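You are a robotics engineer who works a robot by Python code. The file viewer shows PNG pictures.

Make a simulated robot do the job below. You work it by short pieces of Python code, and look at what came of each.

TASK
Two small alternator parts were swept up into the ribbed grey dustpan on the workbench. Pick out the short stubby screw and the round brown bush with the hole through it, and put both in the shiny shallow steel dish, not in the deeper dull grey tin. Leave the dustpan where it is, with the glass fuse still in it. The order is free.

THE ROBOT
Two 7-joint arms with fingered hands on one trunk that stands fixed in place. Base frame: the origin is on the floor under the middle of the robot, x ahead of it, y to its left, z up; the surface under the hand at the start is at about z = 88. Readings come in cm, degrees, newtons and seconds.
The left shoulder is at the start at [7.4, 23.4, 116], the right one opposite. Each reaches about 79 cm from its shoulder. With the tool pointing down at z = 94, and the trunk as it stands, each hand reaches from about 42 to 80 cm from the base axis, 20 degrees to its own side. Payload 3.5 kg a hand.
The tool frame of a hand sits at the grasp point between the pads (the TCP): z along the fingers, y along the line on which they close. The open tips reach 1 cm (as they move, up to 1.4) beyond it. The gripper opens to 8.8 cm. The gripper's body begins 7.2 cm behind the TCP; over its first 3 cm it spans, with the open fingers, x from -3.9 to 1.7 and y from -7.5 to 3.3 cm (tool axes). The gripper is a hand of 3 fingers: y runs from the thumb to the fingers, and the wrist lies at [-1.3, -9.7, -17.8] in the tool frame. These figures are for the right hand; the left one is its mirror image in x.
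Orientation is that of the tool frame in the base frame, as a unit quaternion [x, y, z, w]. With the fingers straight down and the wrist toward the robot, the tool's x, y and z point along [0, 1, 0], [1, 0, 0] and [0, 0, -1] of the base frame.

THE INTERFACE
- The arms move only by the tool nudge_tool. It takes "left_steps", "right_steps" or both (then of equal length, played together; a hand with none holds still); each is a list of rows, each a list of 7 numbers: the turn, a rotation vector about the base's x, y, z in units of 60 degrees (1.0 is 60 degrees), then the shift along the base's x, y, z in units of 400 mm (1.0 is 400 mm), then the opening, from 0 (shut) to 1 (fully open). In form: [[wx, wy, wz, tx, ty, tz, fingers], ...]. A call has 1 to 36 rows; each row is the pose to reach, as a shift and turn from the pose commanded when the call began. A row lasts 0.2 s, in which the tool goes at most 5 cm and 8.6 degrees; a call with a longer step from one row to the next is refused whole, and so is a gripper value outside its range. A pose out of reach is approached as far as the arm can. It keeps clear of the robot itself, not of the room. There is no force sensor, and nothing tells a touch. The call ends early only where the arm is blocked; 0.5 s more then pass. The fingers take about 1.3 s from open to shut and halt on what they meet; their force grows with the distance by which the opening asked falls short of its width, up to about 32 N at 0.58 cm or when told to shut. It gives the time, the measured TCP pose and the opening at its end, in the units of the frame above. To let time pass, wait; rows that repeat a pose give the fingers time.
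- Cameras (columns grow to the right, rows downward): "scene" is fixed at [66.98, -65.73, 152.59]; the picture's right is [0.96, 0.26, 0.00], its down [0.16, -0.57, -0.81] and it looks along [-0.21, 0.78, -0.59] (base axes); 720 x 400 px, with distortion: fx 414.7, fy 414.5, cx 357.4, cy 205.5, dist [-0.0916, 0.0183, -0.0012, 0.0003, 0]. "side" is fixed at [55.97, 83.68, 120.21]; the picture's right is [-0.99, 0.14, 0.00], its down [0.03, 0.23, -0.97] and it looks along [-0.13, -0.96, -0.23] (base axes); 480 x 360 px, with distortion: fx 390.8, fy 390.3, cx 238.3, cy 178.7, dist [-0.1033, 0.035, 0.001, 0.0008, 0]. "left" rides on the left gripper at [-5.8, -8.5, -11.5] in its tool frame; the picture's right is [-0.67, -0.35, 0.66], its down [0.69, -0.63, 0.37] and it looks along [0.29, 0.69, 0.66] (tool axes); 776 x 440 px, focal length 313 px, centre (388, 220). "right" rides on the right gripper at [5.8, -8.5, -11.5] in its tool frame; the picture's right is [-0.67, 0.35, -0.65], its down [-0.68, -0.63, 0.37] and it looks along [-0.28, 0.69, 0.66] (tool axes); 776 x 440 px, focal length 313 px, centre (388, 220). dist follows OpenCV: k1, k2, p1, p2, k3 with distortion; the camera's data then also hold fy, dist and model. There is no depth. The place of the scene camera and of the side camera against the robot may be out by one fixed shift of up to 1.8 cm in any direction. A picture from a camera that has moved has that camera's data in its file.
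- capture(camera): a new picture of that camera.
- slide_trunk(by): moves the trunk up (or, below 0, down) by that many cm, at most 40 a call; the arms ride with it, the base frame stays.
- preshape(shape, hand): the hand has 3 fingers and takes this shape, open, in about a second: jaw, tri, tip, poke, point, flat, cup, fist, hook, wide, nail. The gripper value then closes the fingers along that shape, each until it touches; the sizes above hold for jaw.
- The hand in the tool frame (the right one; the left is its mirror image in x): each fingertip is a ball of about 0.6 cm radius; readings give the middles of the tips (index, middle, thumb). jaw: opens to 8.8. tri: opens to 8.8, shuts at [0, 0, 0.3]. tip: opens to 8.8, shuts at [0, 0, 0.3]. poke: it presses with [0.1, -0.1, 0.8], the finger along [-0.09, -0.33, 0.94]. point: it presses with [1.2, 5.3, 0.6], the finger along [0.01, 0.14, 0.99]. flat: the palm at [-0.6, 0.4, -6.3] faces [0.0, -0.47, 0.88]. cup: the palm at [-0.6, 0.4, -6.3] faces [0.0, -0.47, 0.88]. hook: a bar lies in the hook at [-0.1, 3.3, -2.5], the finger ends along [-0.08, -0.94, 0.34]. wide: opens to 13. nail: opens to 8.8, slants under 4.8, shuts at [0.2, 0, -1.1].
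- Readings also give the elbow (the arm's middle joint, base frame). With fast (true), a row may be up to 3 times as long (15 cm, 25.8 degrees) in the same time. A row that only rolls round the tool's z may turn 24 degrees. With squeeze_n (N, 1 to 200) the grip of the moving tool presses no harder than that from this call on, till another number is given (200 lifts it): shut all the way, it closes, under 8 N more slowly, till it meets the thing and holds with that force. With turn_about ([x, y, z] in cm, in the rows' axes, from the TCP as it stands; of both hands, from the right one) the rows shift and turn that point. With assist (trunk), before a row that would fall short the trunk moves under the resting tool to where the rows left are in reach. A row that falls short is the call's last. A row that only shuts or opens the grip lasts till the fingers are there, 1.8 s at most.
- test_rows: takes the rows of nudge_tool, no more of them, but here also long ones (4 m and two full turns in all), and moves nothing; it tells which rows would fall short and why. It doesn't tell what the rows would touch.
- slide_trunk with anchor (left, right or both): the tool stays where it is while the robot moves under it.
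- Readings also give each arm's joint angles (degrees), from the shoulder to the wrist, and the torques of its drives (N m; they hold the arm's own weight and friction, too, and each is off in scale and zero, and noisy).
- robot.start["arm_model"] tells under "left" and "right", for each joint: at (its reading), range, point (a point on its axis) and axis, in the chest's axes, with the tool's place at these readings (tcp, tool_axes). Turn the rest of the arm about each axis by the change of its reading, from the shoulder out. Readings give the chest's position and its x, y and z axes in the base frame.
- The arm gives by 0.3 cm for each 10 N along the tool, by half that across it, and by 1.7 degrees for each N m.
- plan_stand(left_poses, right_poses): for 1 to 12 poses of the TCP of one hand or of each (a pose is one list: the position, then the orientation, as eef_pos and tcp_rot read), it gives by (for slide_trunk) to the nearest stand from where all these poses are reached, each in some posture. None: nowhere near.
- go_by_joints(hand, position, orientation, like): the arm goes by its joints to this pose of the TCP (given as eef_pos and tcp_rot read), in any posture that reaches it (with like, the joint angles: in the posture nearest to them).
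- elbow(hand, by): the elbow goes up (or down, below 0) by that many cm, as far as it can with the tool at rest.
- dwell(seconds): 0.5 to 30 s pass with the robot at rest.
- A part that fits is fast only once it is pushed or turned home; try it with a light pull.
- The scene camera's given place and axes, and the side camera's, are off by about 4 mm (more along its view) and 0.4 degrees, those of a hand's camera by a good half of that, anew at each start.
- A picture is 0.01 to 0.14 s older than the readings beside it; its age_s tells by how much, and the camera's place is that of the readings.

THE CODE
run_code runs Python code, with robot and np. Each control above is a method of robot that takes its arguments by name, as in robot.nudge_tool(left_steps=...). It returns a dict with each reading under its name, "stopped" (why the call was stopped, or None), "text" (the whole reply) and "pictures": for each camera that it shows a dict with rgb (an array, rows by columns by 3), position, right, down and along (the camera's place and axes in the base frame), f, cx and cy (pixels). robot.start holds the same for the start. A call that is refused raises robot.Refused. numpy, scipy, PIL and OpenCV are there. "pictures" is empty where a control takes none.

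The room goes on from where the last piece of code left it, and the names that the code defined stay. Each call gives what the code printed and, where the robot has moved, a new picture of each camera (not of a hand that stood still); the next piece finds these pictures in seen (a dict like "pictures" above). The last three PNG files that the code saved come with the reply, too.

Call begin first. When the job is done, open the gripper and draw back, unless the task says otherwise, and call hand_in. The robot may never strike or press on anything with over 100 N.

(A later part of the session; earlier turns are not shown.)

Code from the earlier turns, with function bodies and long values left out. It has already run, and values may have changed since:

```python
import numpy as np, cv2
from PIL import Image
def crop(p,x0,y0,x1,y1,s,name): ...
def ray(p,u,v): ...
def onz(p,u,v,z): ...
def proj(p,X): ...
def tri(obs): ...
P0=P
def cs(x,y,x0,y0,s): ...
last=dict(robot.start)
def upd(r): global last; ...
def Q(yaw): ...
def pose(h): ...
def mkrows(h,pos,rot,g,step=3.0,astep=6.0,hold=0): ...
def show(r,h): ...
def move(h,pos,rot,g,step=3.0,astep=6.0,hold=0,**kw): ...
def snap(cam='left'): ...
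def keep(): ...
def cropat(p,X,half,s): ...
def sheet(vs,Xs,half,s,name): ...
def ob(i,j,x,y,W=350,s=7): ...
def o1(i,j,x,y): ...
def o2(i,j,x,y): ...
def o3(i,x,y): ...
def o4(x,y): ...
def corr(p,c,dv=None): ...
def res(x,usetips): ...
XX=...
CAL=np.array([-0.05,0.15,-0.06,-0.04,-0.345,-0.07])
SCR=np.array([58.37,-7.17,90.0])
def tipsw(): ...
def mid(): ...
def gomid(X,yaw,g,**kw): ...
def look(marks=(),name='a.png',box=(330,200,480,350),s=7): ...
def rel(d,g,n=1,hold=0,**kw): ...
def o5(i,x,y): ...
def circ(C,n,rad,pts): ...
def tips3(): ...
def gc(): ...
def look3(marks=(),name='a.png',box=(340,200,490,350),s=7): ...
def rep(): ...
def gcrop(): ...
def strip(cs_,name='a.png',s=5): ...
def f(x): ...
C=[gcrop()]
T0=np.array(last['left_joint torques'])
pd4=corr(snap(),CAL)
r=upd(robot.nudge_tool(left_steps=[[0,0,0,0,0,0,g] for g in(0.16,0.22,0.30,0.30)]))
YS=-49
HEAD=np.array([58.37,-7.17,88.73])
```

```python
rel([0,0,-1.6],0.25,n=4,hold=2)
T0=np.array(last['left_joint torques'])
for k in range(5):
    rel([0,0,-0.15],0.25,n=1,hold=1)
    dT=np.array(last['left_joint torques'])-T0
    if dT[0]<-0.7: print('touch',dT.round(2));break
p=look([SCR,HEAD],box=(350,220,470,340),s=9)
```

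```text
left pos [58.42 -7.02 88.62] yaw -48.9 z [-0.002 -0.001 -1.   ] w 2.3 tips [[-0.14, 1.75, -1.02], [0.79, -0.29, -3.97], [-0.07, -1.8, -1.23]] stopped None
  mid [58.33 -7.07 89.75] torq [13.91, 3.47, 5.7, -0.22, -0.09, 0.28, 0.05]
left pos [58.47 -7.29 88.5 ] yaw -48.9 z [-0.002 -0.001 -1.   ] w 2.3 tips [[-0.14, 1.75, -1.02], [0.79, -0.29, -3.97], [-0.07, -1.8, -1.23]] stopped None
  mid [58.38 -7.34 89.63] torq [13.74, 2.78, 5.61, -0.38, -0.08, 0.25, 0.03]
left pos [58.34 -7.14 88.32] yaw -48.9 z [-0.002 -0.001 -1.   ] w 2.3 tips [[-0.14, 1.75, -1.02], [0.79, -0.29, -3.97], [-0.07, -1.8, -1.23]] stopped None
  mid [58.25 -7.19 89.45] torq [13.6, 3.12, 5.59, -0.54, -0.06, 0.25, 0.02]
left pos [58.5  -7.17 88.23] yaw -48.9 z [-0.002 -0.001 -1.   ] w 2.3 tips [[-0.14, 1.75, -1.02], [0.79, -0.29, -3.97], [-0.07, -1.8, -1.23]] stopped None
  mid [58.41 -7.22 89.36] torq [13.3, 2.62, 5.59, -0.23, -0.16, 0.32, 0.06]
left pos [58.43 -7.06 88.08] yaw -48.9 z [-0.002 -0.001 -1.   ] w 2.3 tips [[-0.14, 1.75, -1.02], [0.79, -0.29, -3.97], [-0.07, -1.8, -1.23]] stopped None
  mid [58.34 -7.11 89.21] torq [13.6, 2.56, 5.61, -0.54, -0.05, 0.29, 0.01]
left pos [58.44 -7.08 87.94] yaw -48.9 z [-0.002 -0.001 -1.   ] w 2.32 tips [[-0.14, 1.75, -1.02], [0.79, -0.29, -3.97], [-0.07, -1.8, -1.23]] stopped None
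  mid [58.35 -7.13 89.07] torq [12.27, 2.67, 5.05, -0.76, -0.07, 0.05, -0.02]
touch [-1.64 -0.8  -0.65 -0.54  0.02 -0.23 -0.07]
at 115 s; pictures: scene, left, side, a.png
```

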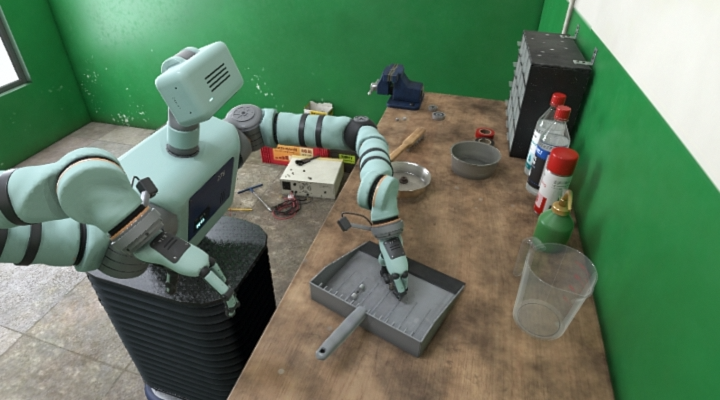

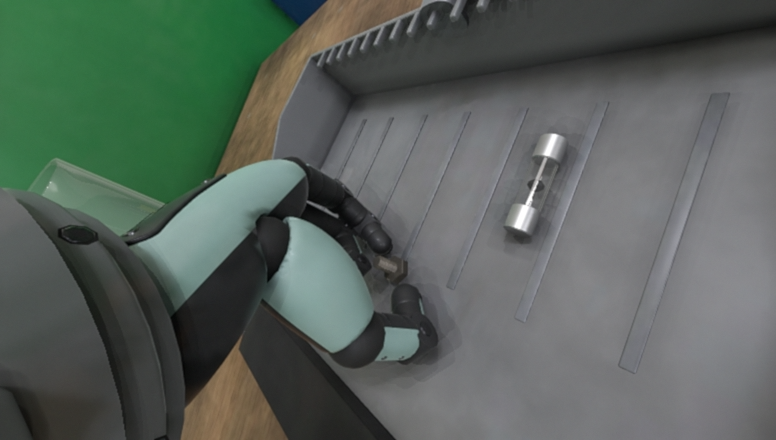

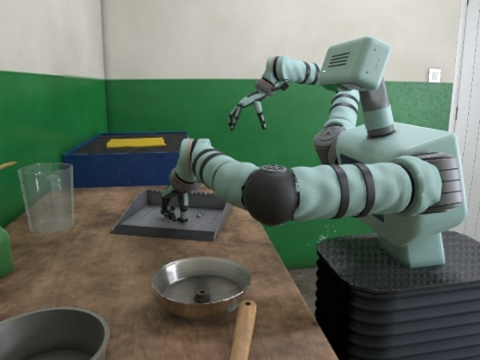

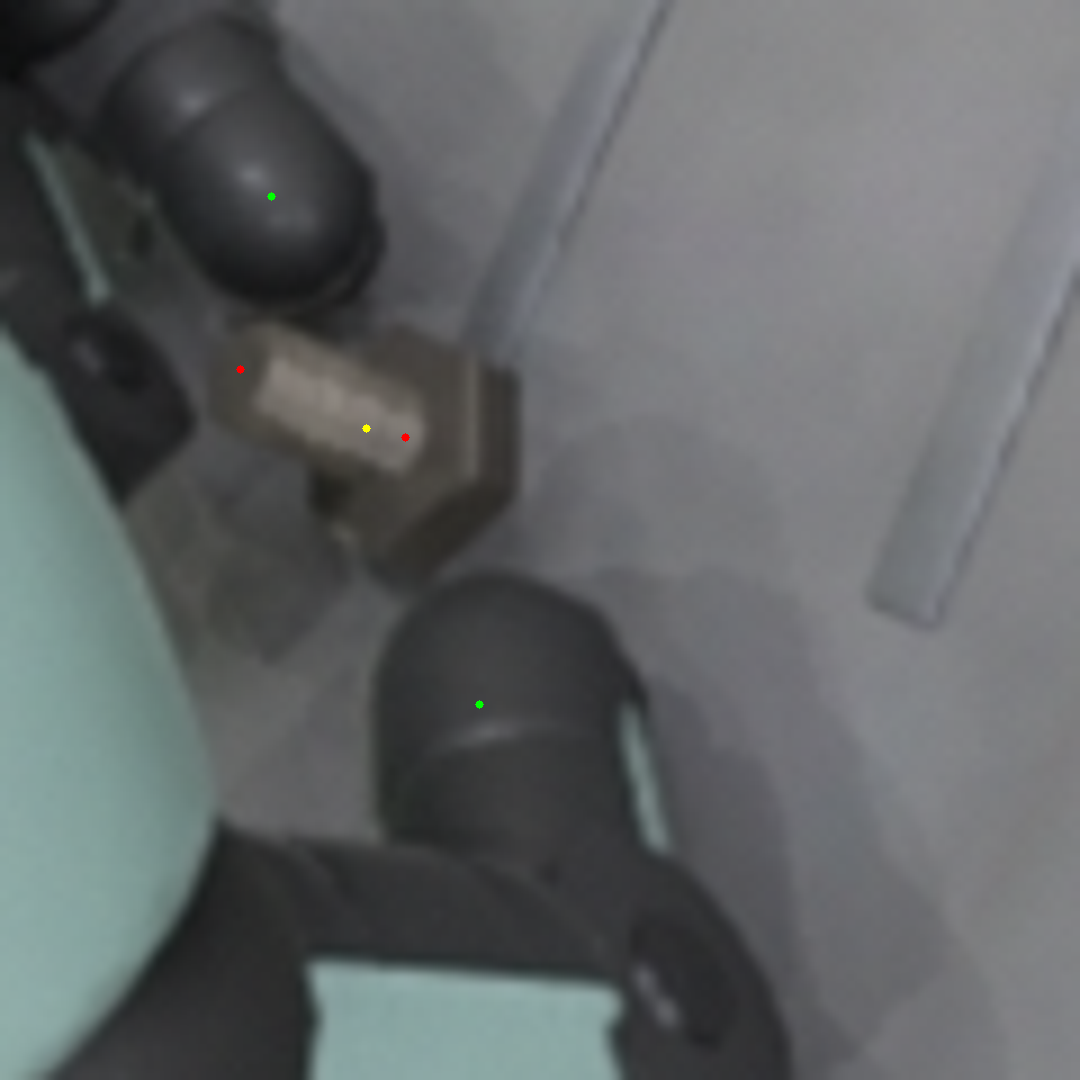

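```python
d=Q(YS).apply([0.15,0.08,0])
rows=[[0,0,0,0,0,0.2/40,0.25],[0,0,0,d[0]/40,d[1]/40,0.2/40,0.25],[0,0,0,d[0]/40,d[1]/40,0.2/40,0.25],[0,0,0,d[0]/40,d[1]/40,-0.03/40,0.25],[0,0,0,d[0]/40,d[1]/40,-0.03/40,0.25]]
r=upd(robot.nudge_tool(left_steps=[[float(v) for v in x] for x in rows]));show(r,'left');print(last['left_joint torques'])
p=look([SCR,HEAD],'a.png',box=(350,220,470,340),s=8)
rel([0,0,0],0.0,n=1,hold=2,squeeze_n=5)
p=look([],'b.png',box=(350,220,470,340),s=8)
```

```text
left pos [58.67 -7.23 87.77] yaw -48.9 z [-0.002 -0.001 -1.   ] w 2.33 tips [[-0.14, 1.75, -1.02], [0.79, -0.29, -3.97], [-0.07, -1.8, -1.23]] stopped None
[12.84, 2.37, 5.02, -0.55, 0.03, 0.07, 0.0]
left pos [58.66 -7.24 87.75] yaw -48.9 z [-0.002 -0.001 -1.   ] w 1.15 tips [[-0.43, 0.86, -1.12], [0.81, -0.39, -4.06], [-0.2, -1.28, -1.24]] stopped None
  mid [58.29 -7.29 88.93] torq [12.6, 2.52, 4.91, -0.1, -0.13, 0.14, 0.03]
at 118 s; pictures: scene, left, side, a.png, b.png
```

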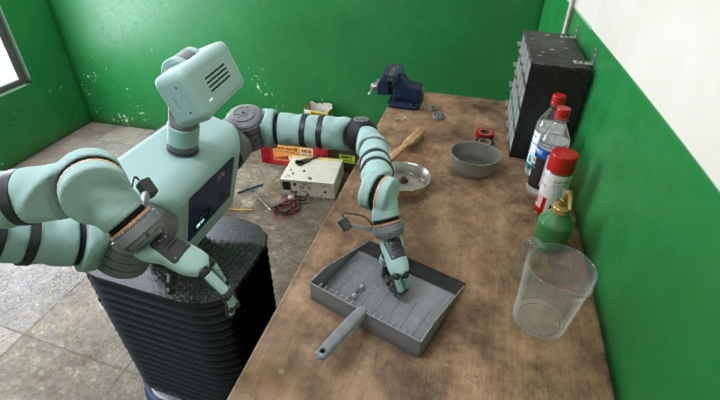

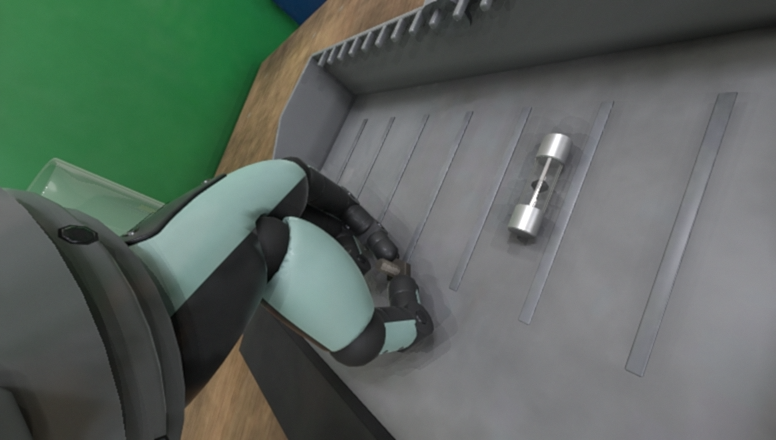

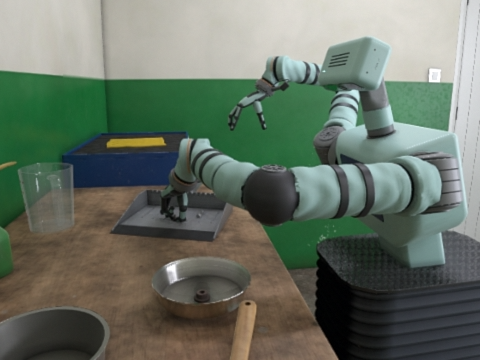

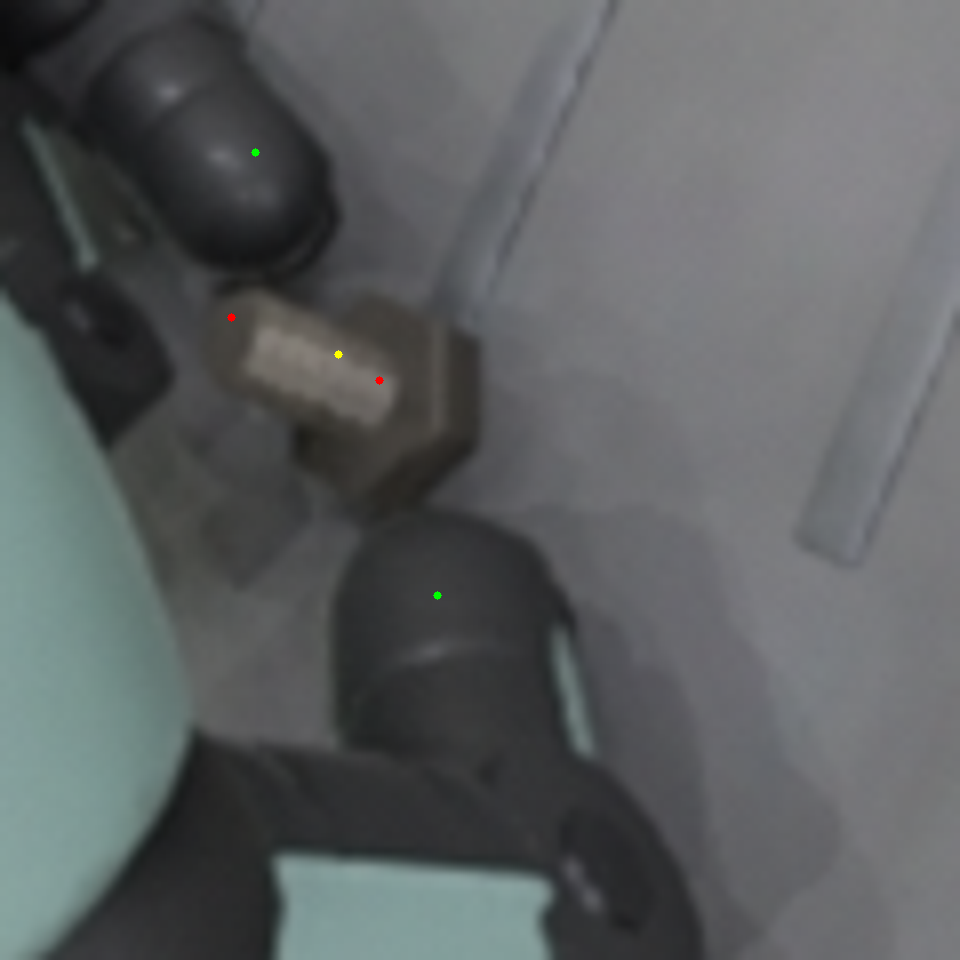

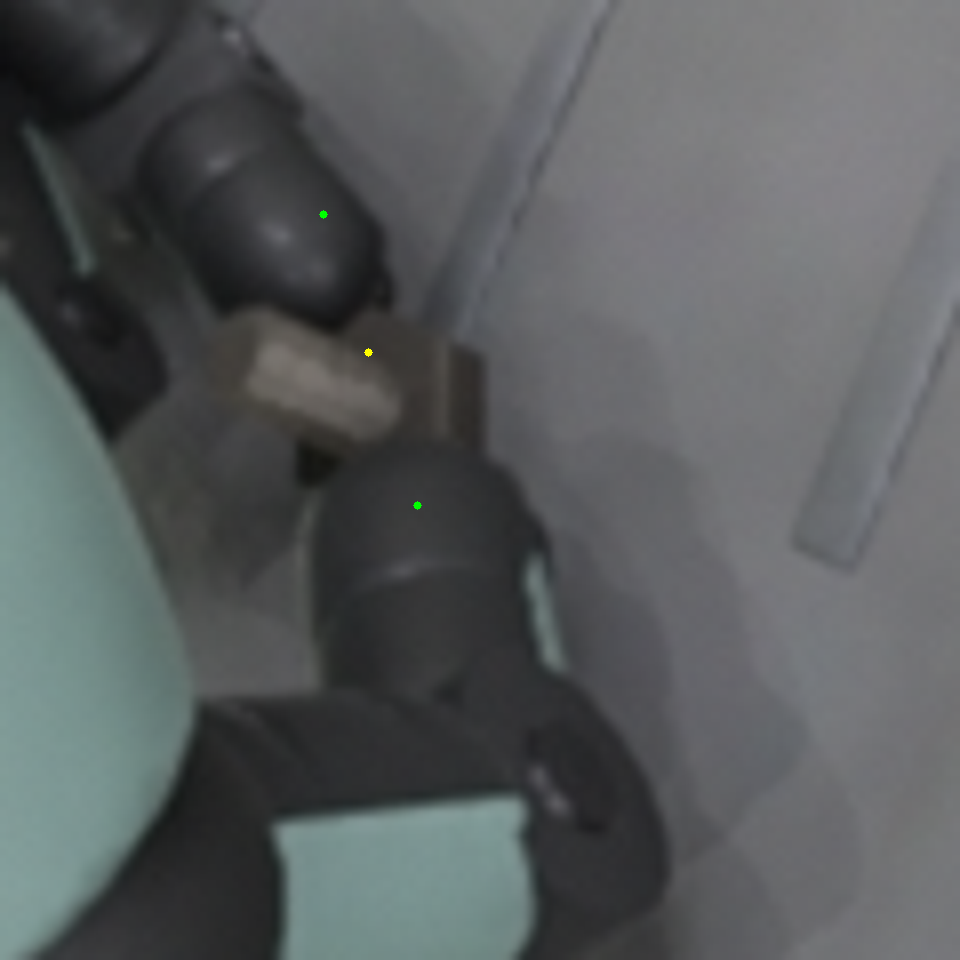

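```python
def gcrop():
    return snap()['rgb'][232:312,358:438].copy()
C=[gcrop()]
rel([0,0,1.6],0.0,n=2,hold=1);C.append(gcrop())
if last['left_width']>0.3:
    rel([-0.3,3,0.3],0.0,n=5);C.append(gcrop())
strip(C,s=6)
```

```text
left pos [58.57 -7.01 89.5 ] yaw -48.9 z [-0.002 -0.001 -1.   ] w 0.72 tips [[-0.33, 0.83, -0.99], [0.85, -0.32, -4.7], [-0.34, -1.17, -1.08]] stopped None
  mid [58.21 -7.1  90.54] torq [14.03, 3.41, 5.83, -0.28, -0.07, 0.26, 0.04]
left pos [58.42 -3.99 89.66] yaw -48.9 z [-0.002 -0.001 -1.   ] w 0.71 tips [[-0.33, 0.83, -0.99], [0.85, -0.32, -4.7], [-0.34, -1.17, -1.08]] stopped None
  mid [58.06 -4.08 90.7 ] torq [13.08, 3.11, 5.83, -0.72, -0.02, 0.27, -0.01]
at 120 s; pictures: scene, left, side, a.png
```

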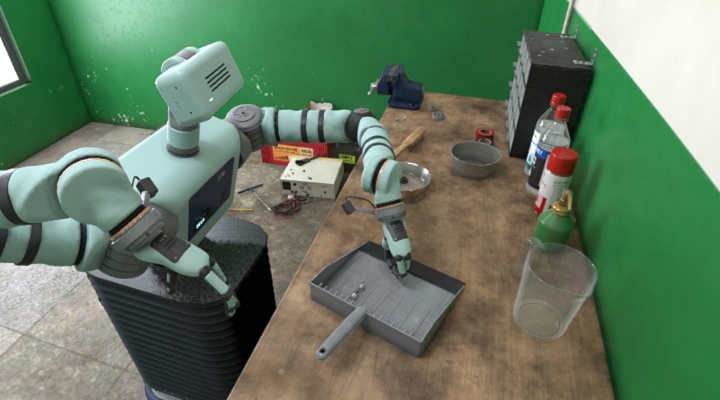

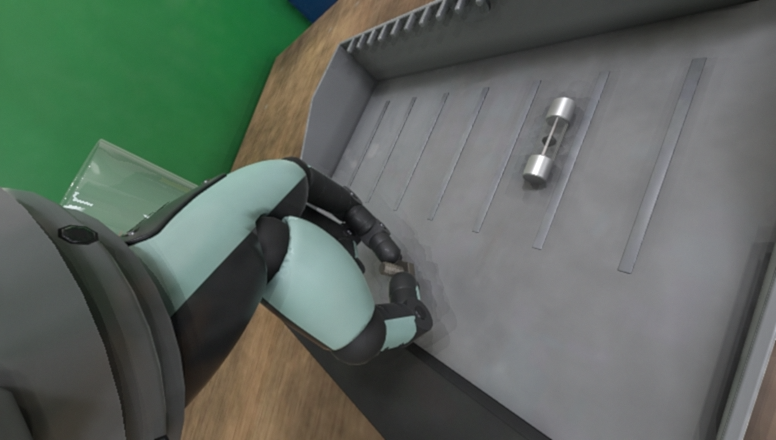

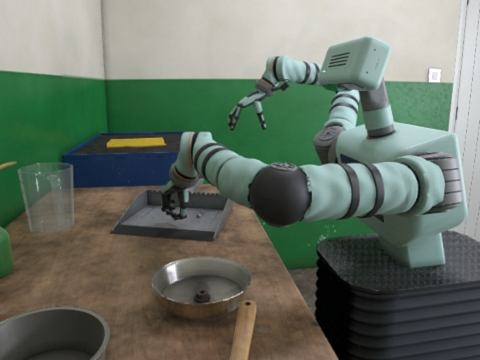

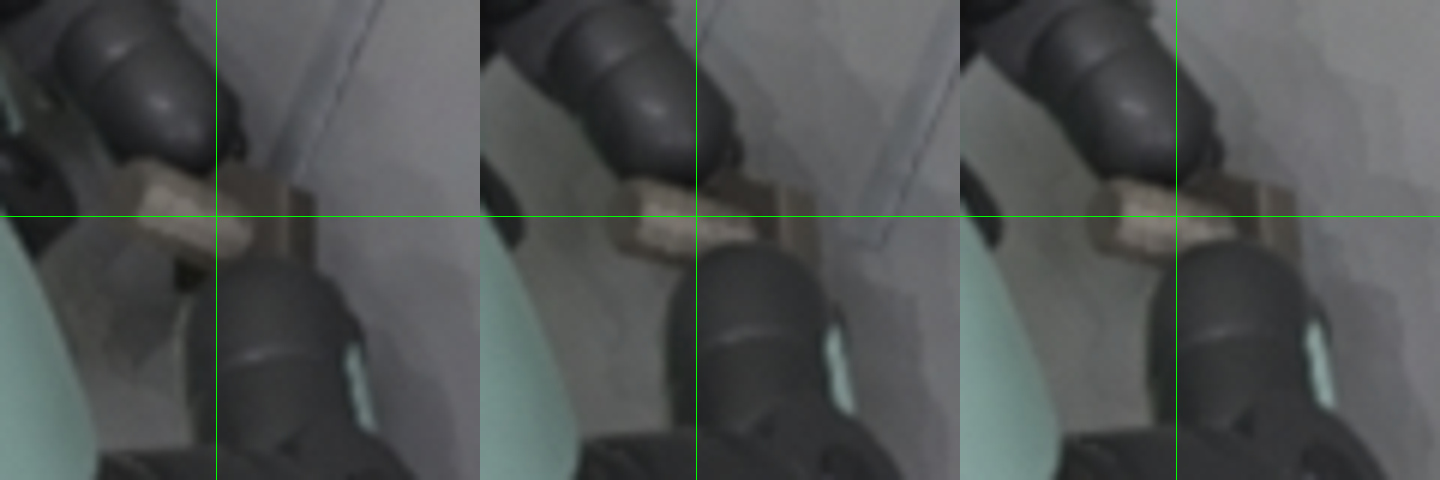

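```python
print(robot.test_rows(left_steps=mkrows('left',[51.8,29.2,89],Q(YS),0.0))['text'])
C=[gcrop()]
for d,n in (([-2,10,0],14),([-2.5,10,0],14),([-0.5,2,4.0],7),([-1.6,11.2,0],16)):
    if last['left_width']<0.3: print('grip changed');break
    rel(d,0.0,n=n);C.append(gcrop())
strip(C,s=4);print(last['left_elbow'],last['left_joint angles'])
```

```text
every row is in reach
left fingertips at the last pose, as now bent (base frame): [[52.0, 28.2, 90.0], [52.1, 29.8, 93.7], [50.7, 29.8, 90.1]]
left pos [56.25  5.92 89.69] yaw -48.9 z [-0.002 -0.001 -1.   ] w 0.71 tips [[-0.33, 0.83, -0.99], [0.85, -0.32, -4.7], [-0.34, -1.17, -1.08]] stopped None
  mid [55.89  5.83 90.73] torq [12.51, 2.84, 5.67, -0.8, 0.02, 0.22, 0.03]
left pos [53.89 15.94 89.7 ] yaw -48.9 z [-0.003 -0.003 -1.   ] w 0.71 tips [[-0.22, 0.76, -0.96], [0.81, -0.29, -4.82], [-0.34, -1.17, -1.08]] stopped None
  mid [53.55 15.91 90.72] torq [10.31, 4.38, 5.67, -0.74, 0.06, 0.26, 0.07]
left pos [53.3  17.88 93.55] yaw -48.9 z [-0.003 -0.003 -1.   ] w 0.67 tips [[-0.22, 0.76, -0.96], [0.83, -0.34, -4.63], [-0.16, -1.25, -1.15]] stopped None
  mid [53.   17.94 94.61] torq [9.94, 3.45, 5.6, -1.52, -0.01, 0.41, 0.04]
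left pos [51.62 29.16 93.67] yaw -49.0 z [-0.001 -0.003 -1.   ] w 0.67 tips [[-0.22, 0.76, -0.96], [0.83, -0.34, -4.63], [-0.16, -1.25, -1.15]] stopped None
  mid [51.32 29.22 94.73] torq [7.8, 4.84, 5.39, -1.95, 0.08, 0.3, 0.06]
[20.92, 51.82, 110.48] [77.3, 97.9, -52.0, 111.4, 130.9, -65.2, 1.2]
at 132 s; pictures: scene, left, side, a.png
```

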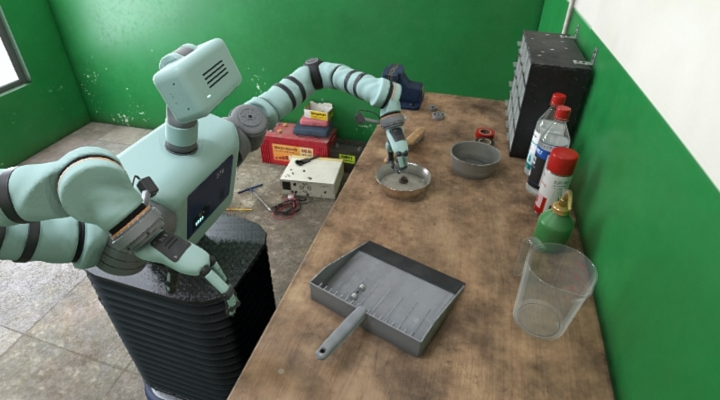

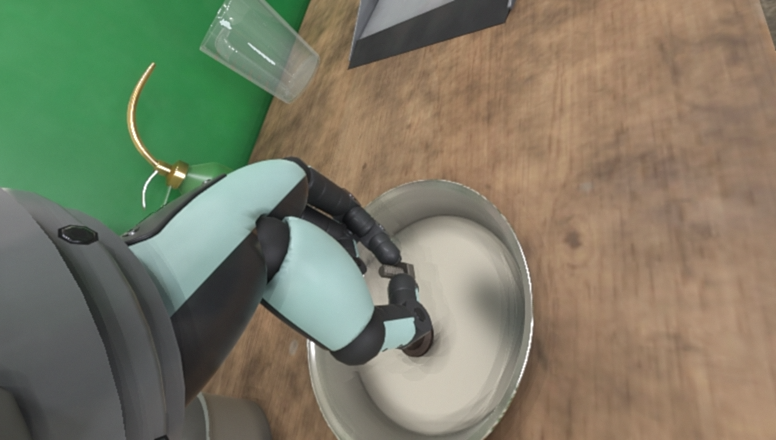

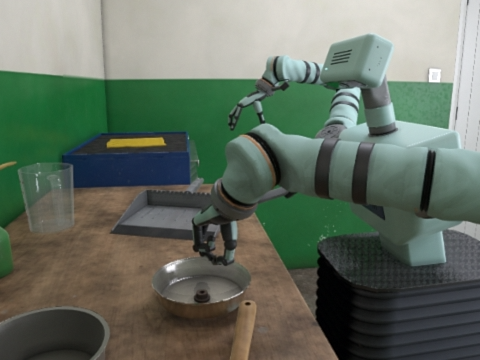

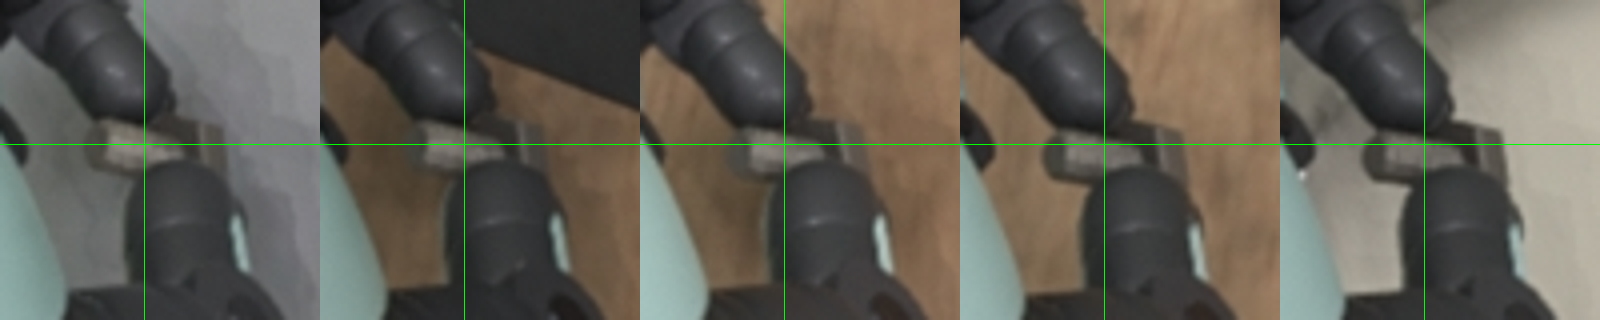

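```python
rel([0.2,0,-4.2],0.0,n=7,hold=1)
T0=np.array(last['left_joint torques']);C=[gcrop()]
for k in range(5):
    rel([0,0,-0.13],0.0,n=1,hold=1)
    dT=np.array(last['left_joint torques'])-T0
    if dT[0]+dT[2]<-1.0 or dT[5]<-0.2: print('touch',dT.round(2));break
C.append(gcrop())
r=upd(robot.nudge_tool(left_steps=[[0,0,0,0,0,0,g] for g in(0.14,0.2,0.25,0.25)]));show(r,'left');C.append(gcrop())
strip(C,s=5)
```

```text
left pos [52.04 29.09 89.5 ] yaw -48.9 z [-0.003 -0.003 -1.   ] w 0.67 tips [[-0.22, 0.76, -0.96], [0.83, -0.34, -4.63], [-0.16, -1.25, -1.15]] stopped None
  mid [51.74 29.15 90.56] torq [7.39, 5.79, 5.63, -1.45, 0.08, 0.36, 0.02]
left pos [51.78 29.04 89.39] yaw -48.9 z [-0.003 -0.003 -1.   ] w 0.67 tips [[-0.22, 0.76, -0.96], [0.83, -0.34, -4.63], [-0.16, -1.25, -1.15]] stopped None
  mid [51.48 29.1  90.45] torq [7.2, 5.98, 5.49, -1.15, 0.14, 0.32, 0.04]
left pos [51.96 28.97 89.24] yaw -48.9 z [-0.003 -0.003 -1.   ] w 0.68 tips [[-0.22, 0.76, -0.96], [0.83, -0.34, -4.63], [-0.16, -1.25, -1.15]] stopped None
  mid [51.66 29.03 90.3 ] torq [7.43, 5.23, 5.05, -1.25, 0.08, 0.22, 0.04]
left pos [51.96 28.95 89.22] yaw -48.9 z [-0.001 -0.003 -1.   ] w 0.69 tips [[-0.22, 0.76, -0.96], [0.83, -0.34, -4.63], [-0.16, -1.25, -1.15]] stopped None
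  mid [51.66 29.01 90.28] torq [6.19, 5.02, 4.39, -1.4, 0.08, -0.04, 0.01]
touch [-1.2  -0.77 -1.24  0.05  0.   -0.4  -0.01]
left pos [51.97 29.05 88.92] yaw -48.9 z [-0.003 -0.003 -1.   ] w 2.23 tips [[-0.16, 1.66, -1.01], [0.8, -0.31, -3.93], [-0.18, -1.79, -1.16]] stopped None
at 137 s; pictures: scene, left, side, a.png
```

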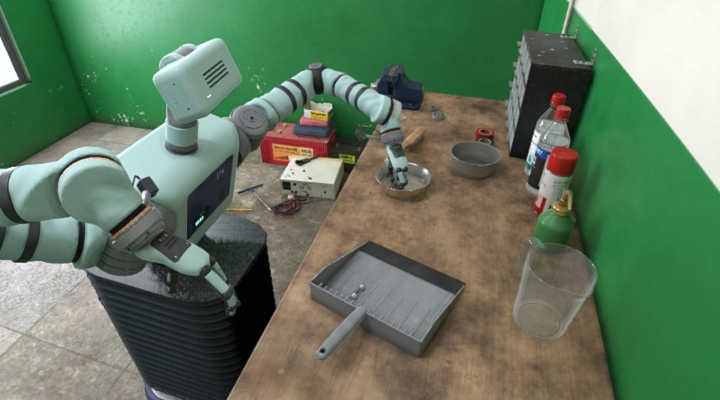

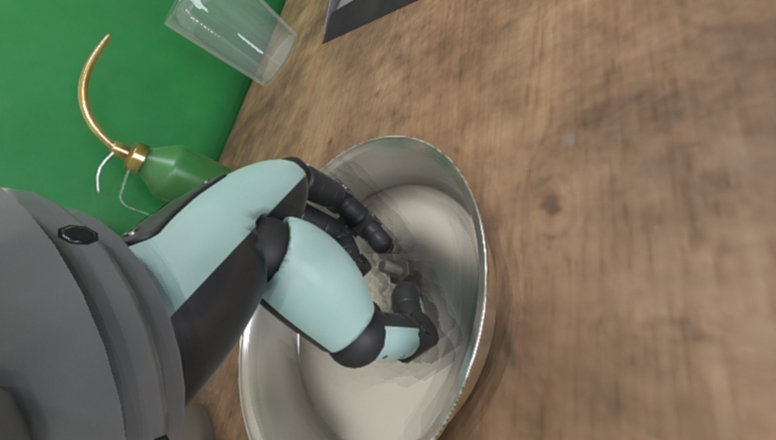

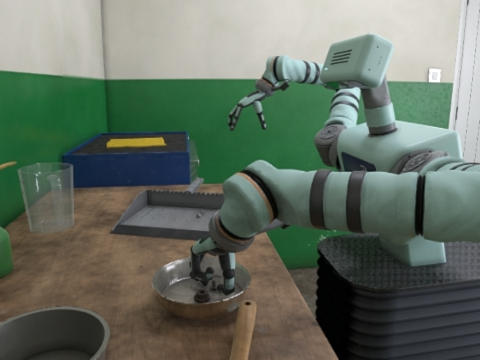

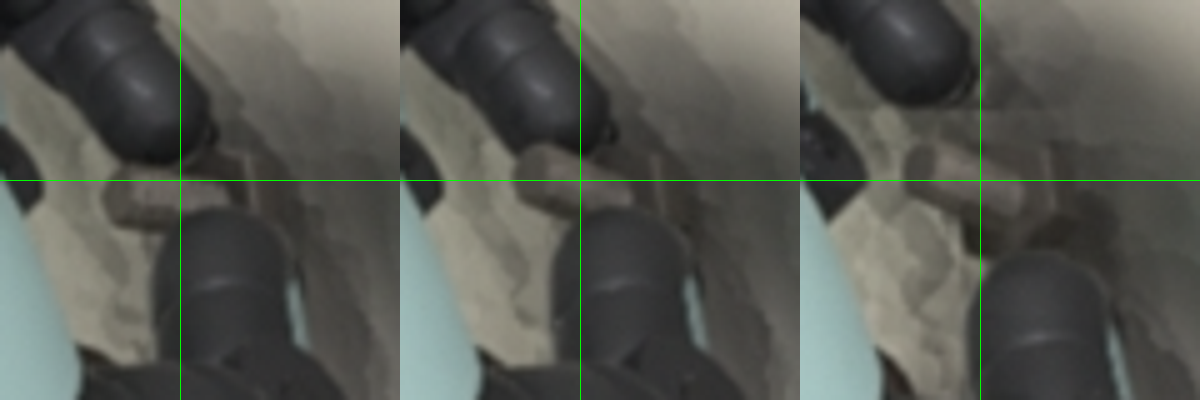

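```python
rel([0,0,9],0.25,n=8,hold=1)
move('left',[54,36,101],Q(-19),0.6,step=3,hold=1)
pf=snap();Image.fromarray(pf['rgb']).resize((1552,880),Image.BICUBIC).save('a.png')
upd(robot.preshape(shape='jaw',hand='left'))
move('left',[44,26,112],Q(0),1.0,step=3,hold=1)
upd(robot.dwell(seconds=2))
ps=snap('scene')
a=Image.fromarray(P0['scene']['rgb'][120:380,290:610]).resize((800,650),Image.BICUBIC);b=Image.fromarray(ps['rgb'][120:380,290:610]).resize((800,650),Image.BICUBIC)
im=Image.new('RGB',(1600,650));im.paste(a,(0,0));im.paste(b,(800,0));im.save('b.png')
```

```text
left pos [51.84 28.96 98.03] yaw -48.9 z [-0.003 -0.003 -1.   ] w 2.23 tips [[-0.16, 1.66, -1.01], [0.8, -0.31, -3.93], [-0.18, -1.79, -1.16]] stopped None
  mid [51.67 28.9  99.12] torq [7.94, 4.52, 5.26, -1.93, 0.06, 0.35, 0.05]
left pos [ 54.07  36.27 100.84] yaw -18.8 z [-0.002 -0.004 -1.   ] w 5.14 tips [[-0.04, 3.16, -0.81], [0.8, -0.31, -3.93], [0.07, -3.24, -0.84]] stopped None
left pos [ 44.29  25.97 112.13] yaw 0.0 z [ 0.     0.006 -1.   ] w 8.49 tips [[-0.45, 5.0, 0.15], [0.92, 4.93, 0.32], [0.03, -4.98, 0.07]] stopped None
at 146 s; pictures: scene, left, side, a.png, b.png
```

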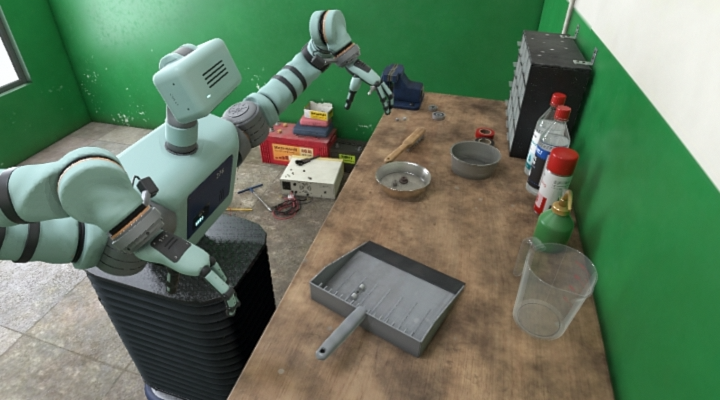

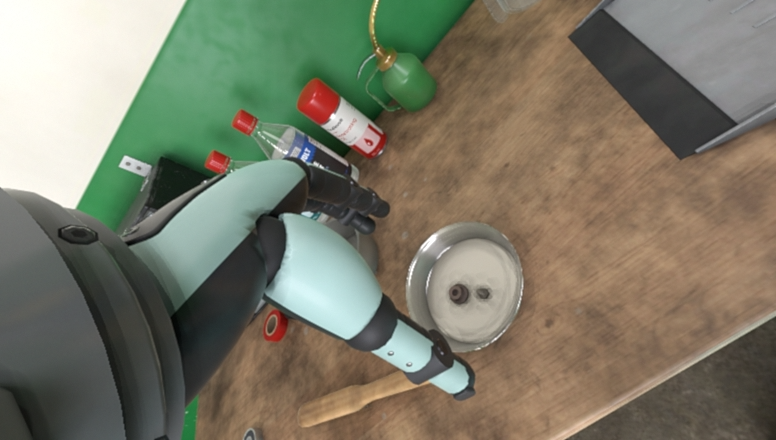

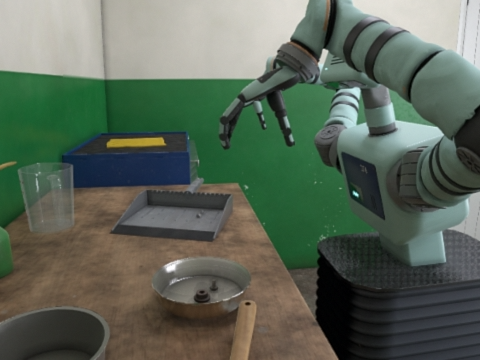

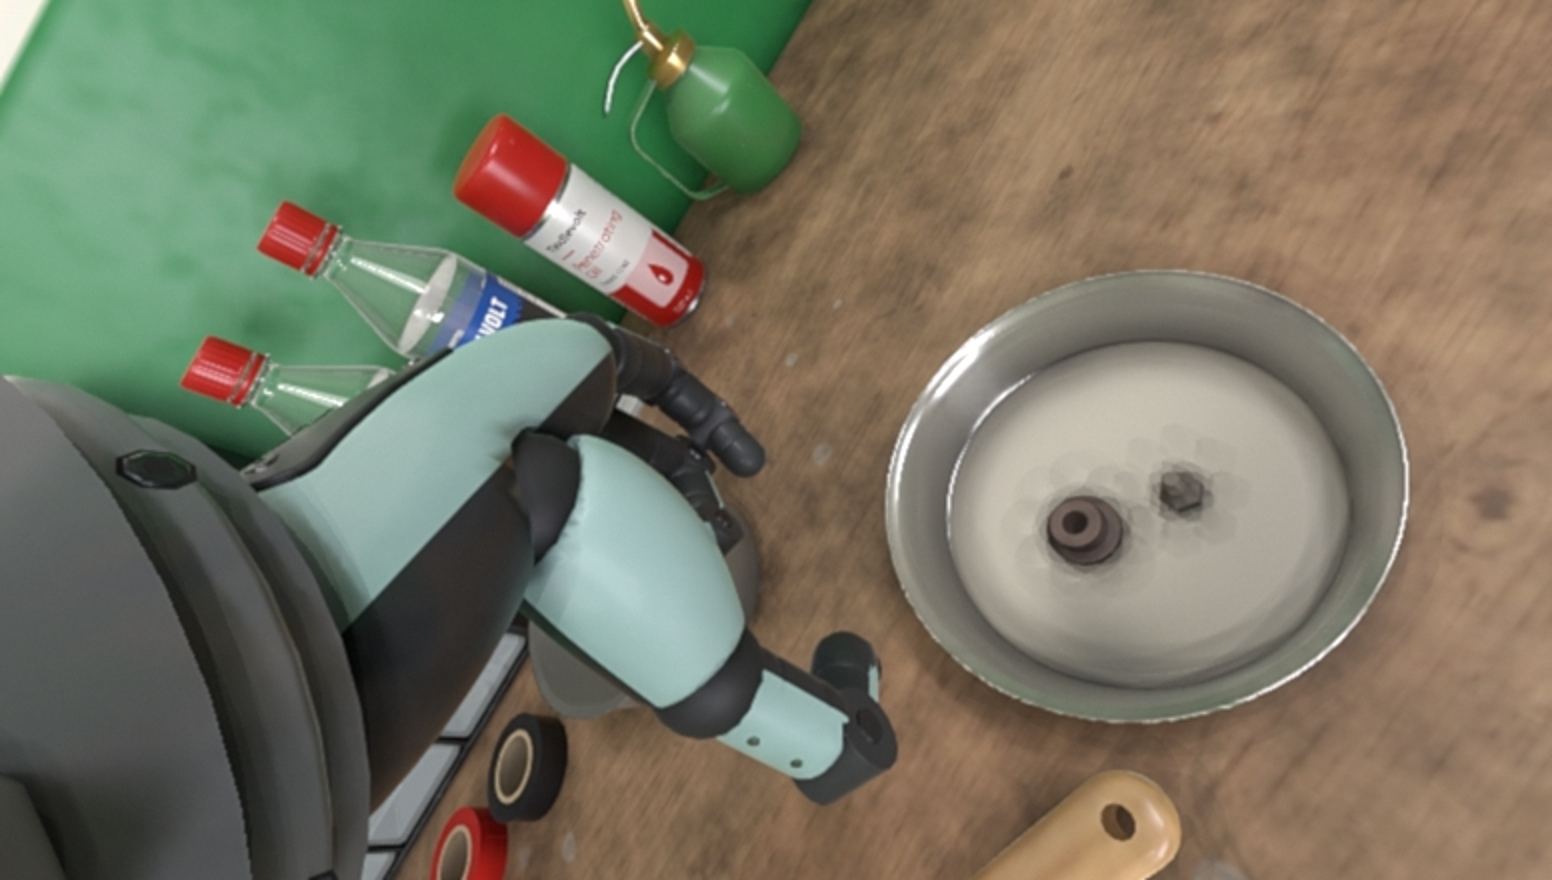

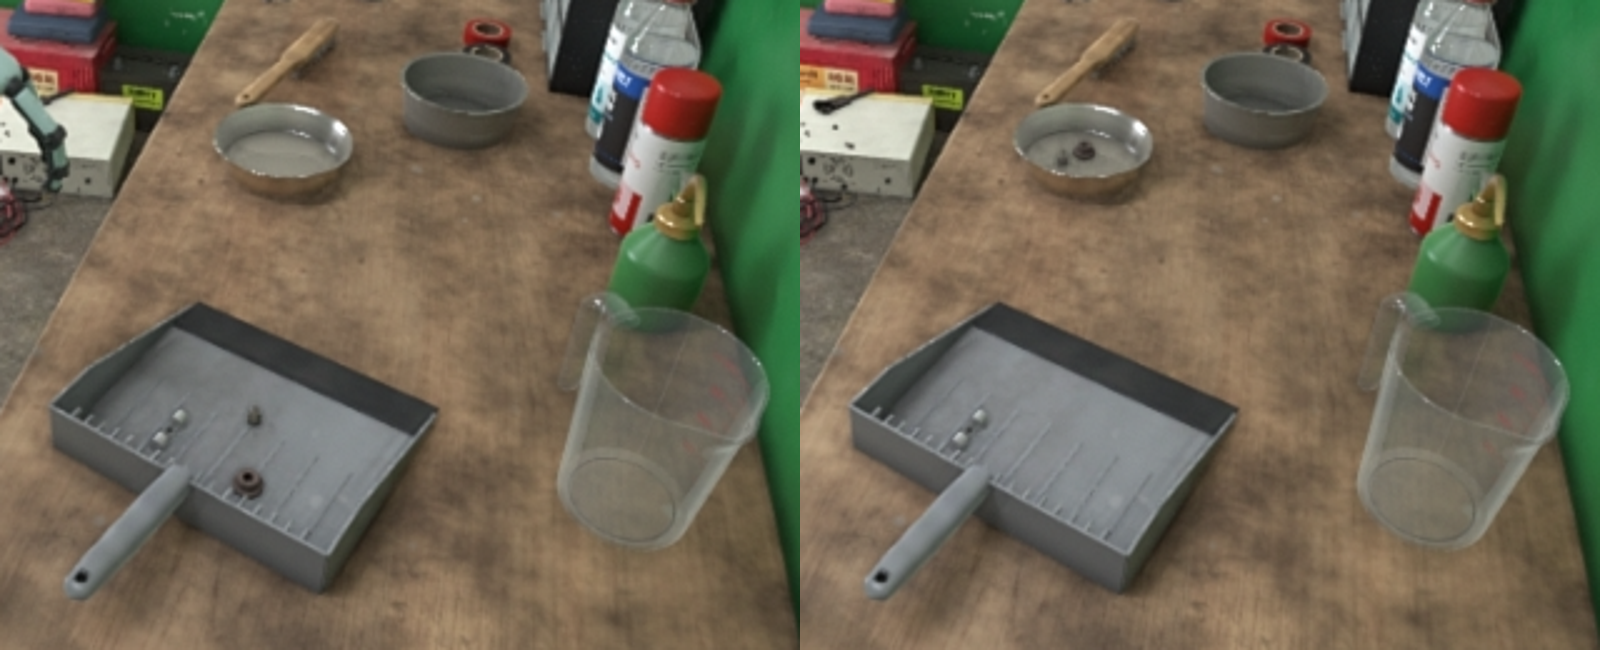

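Request:
hand_in()

```text
Handed in.
```

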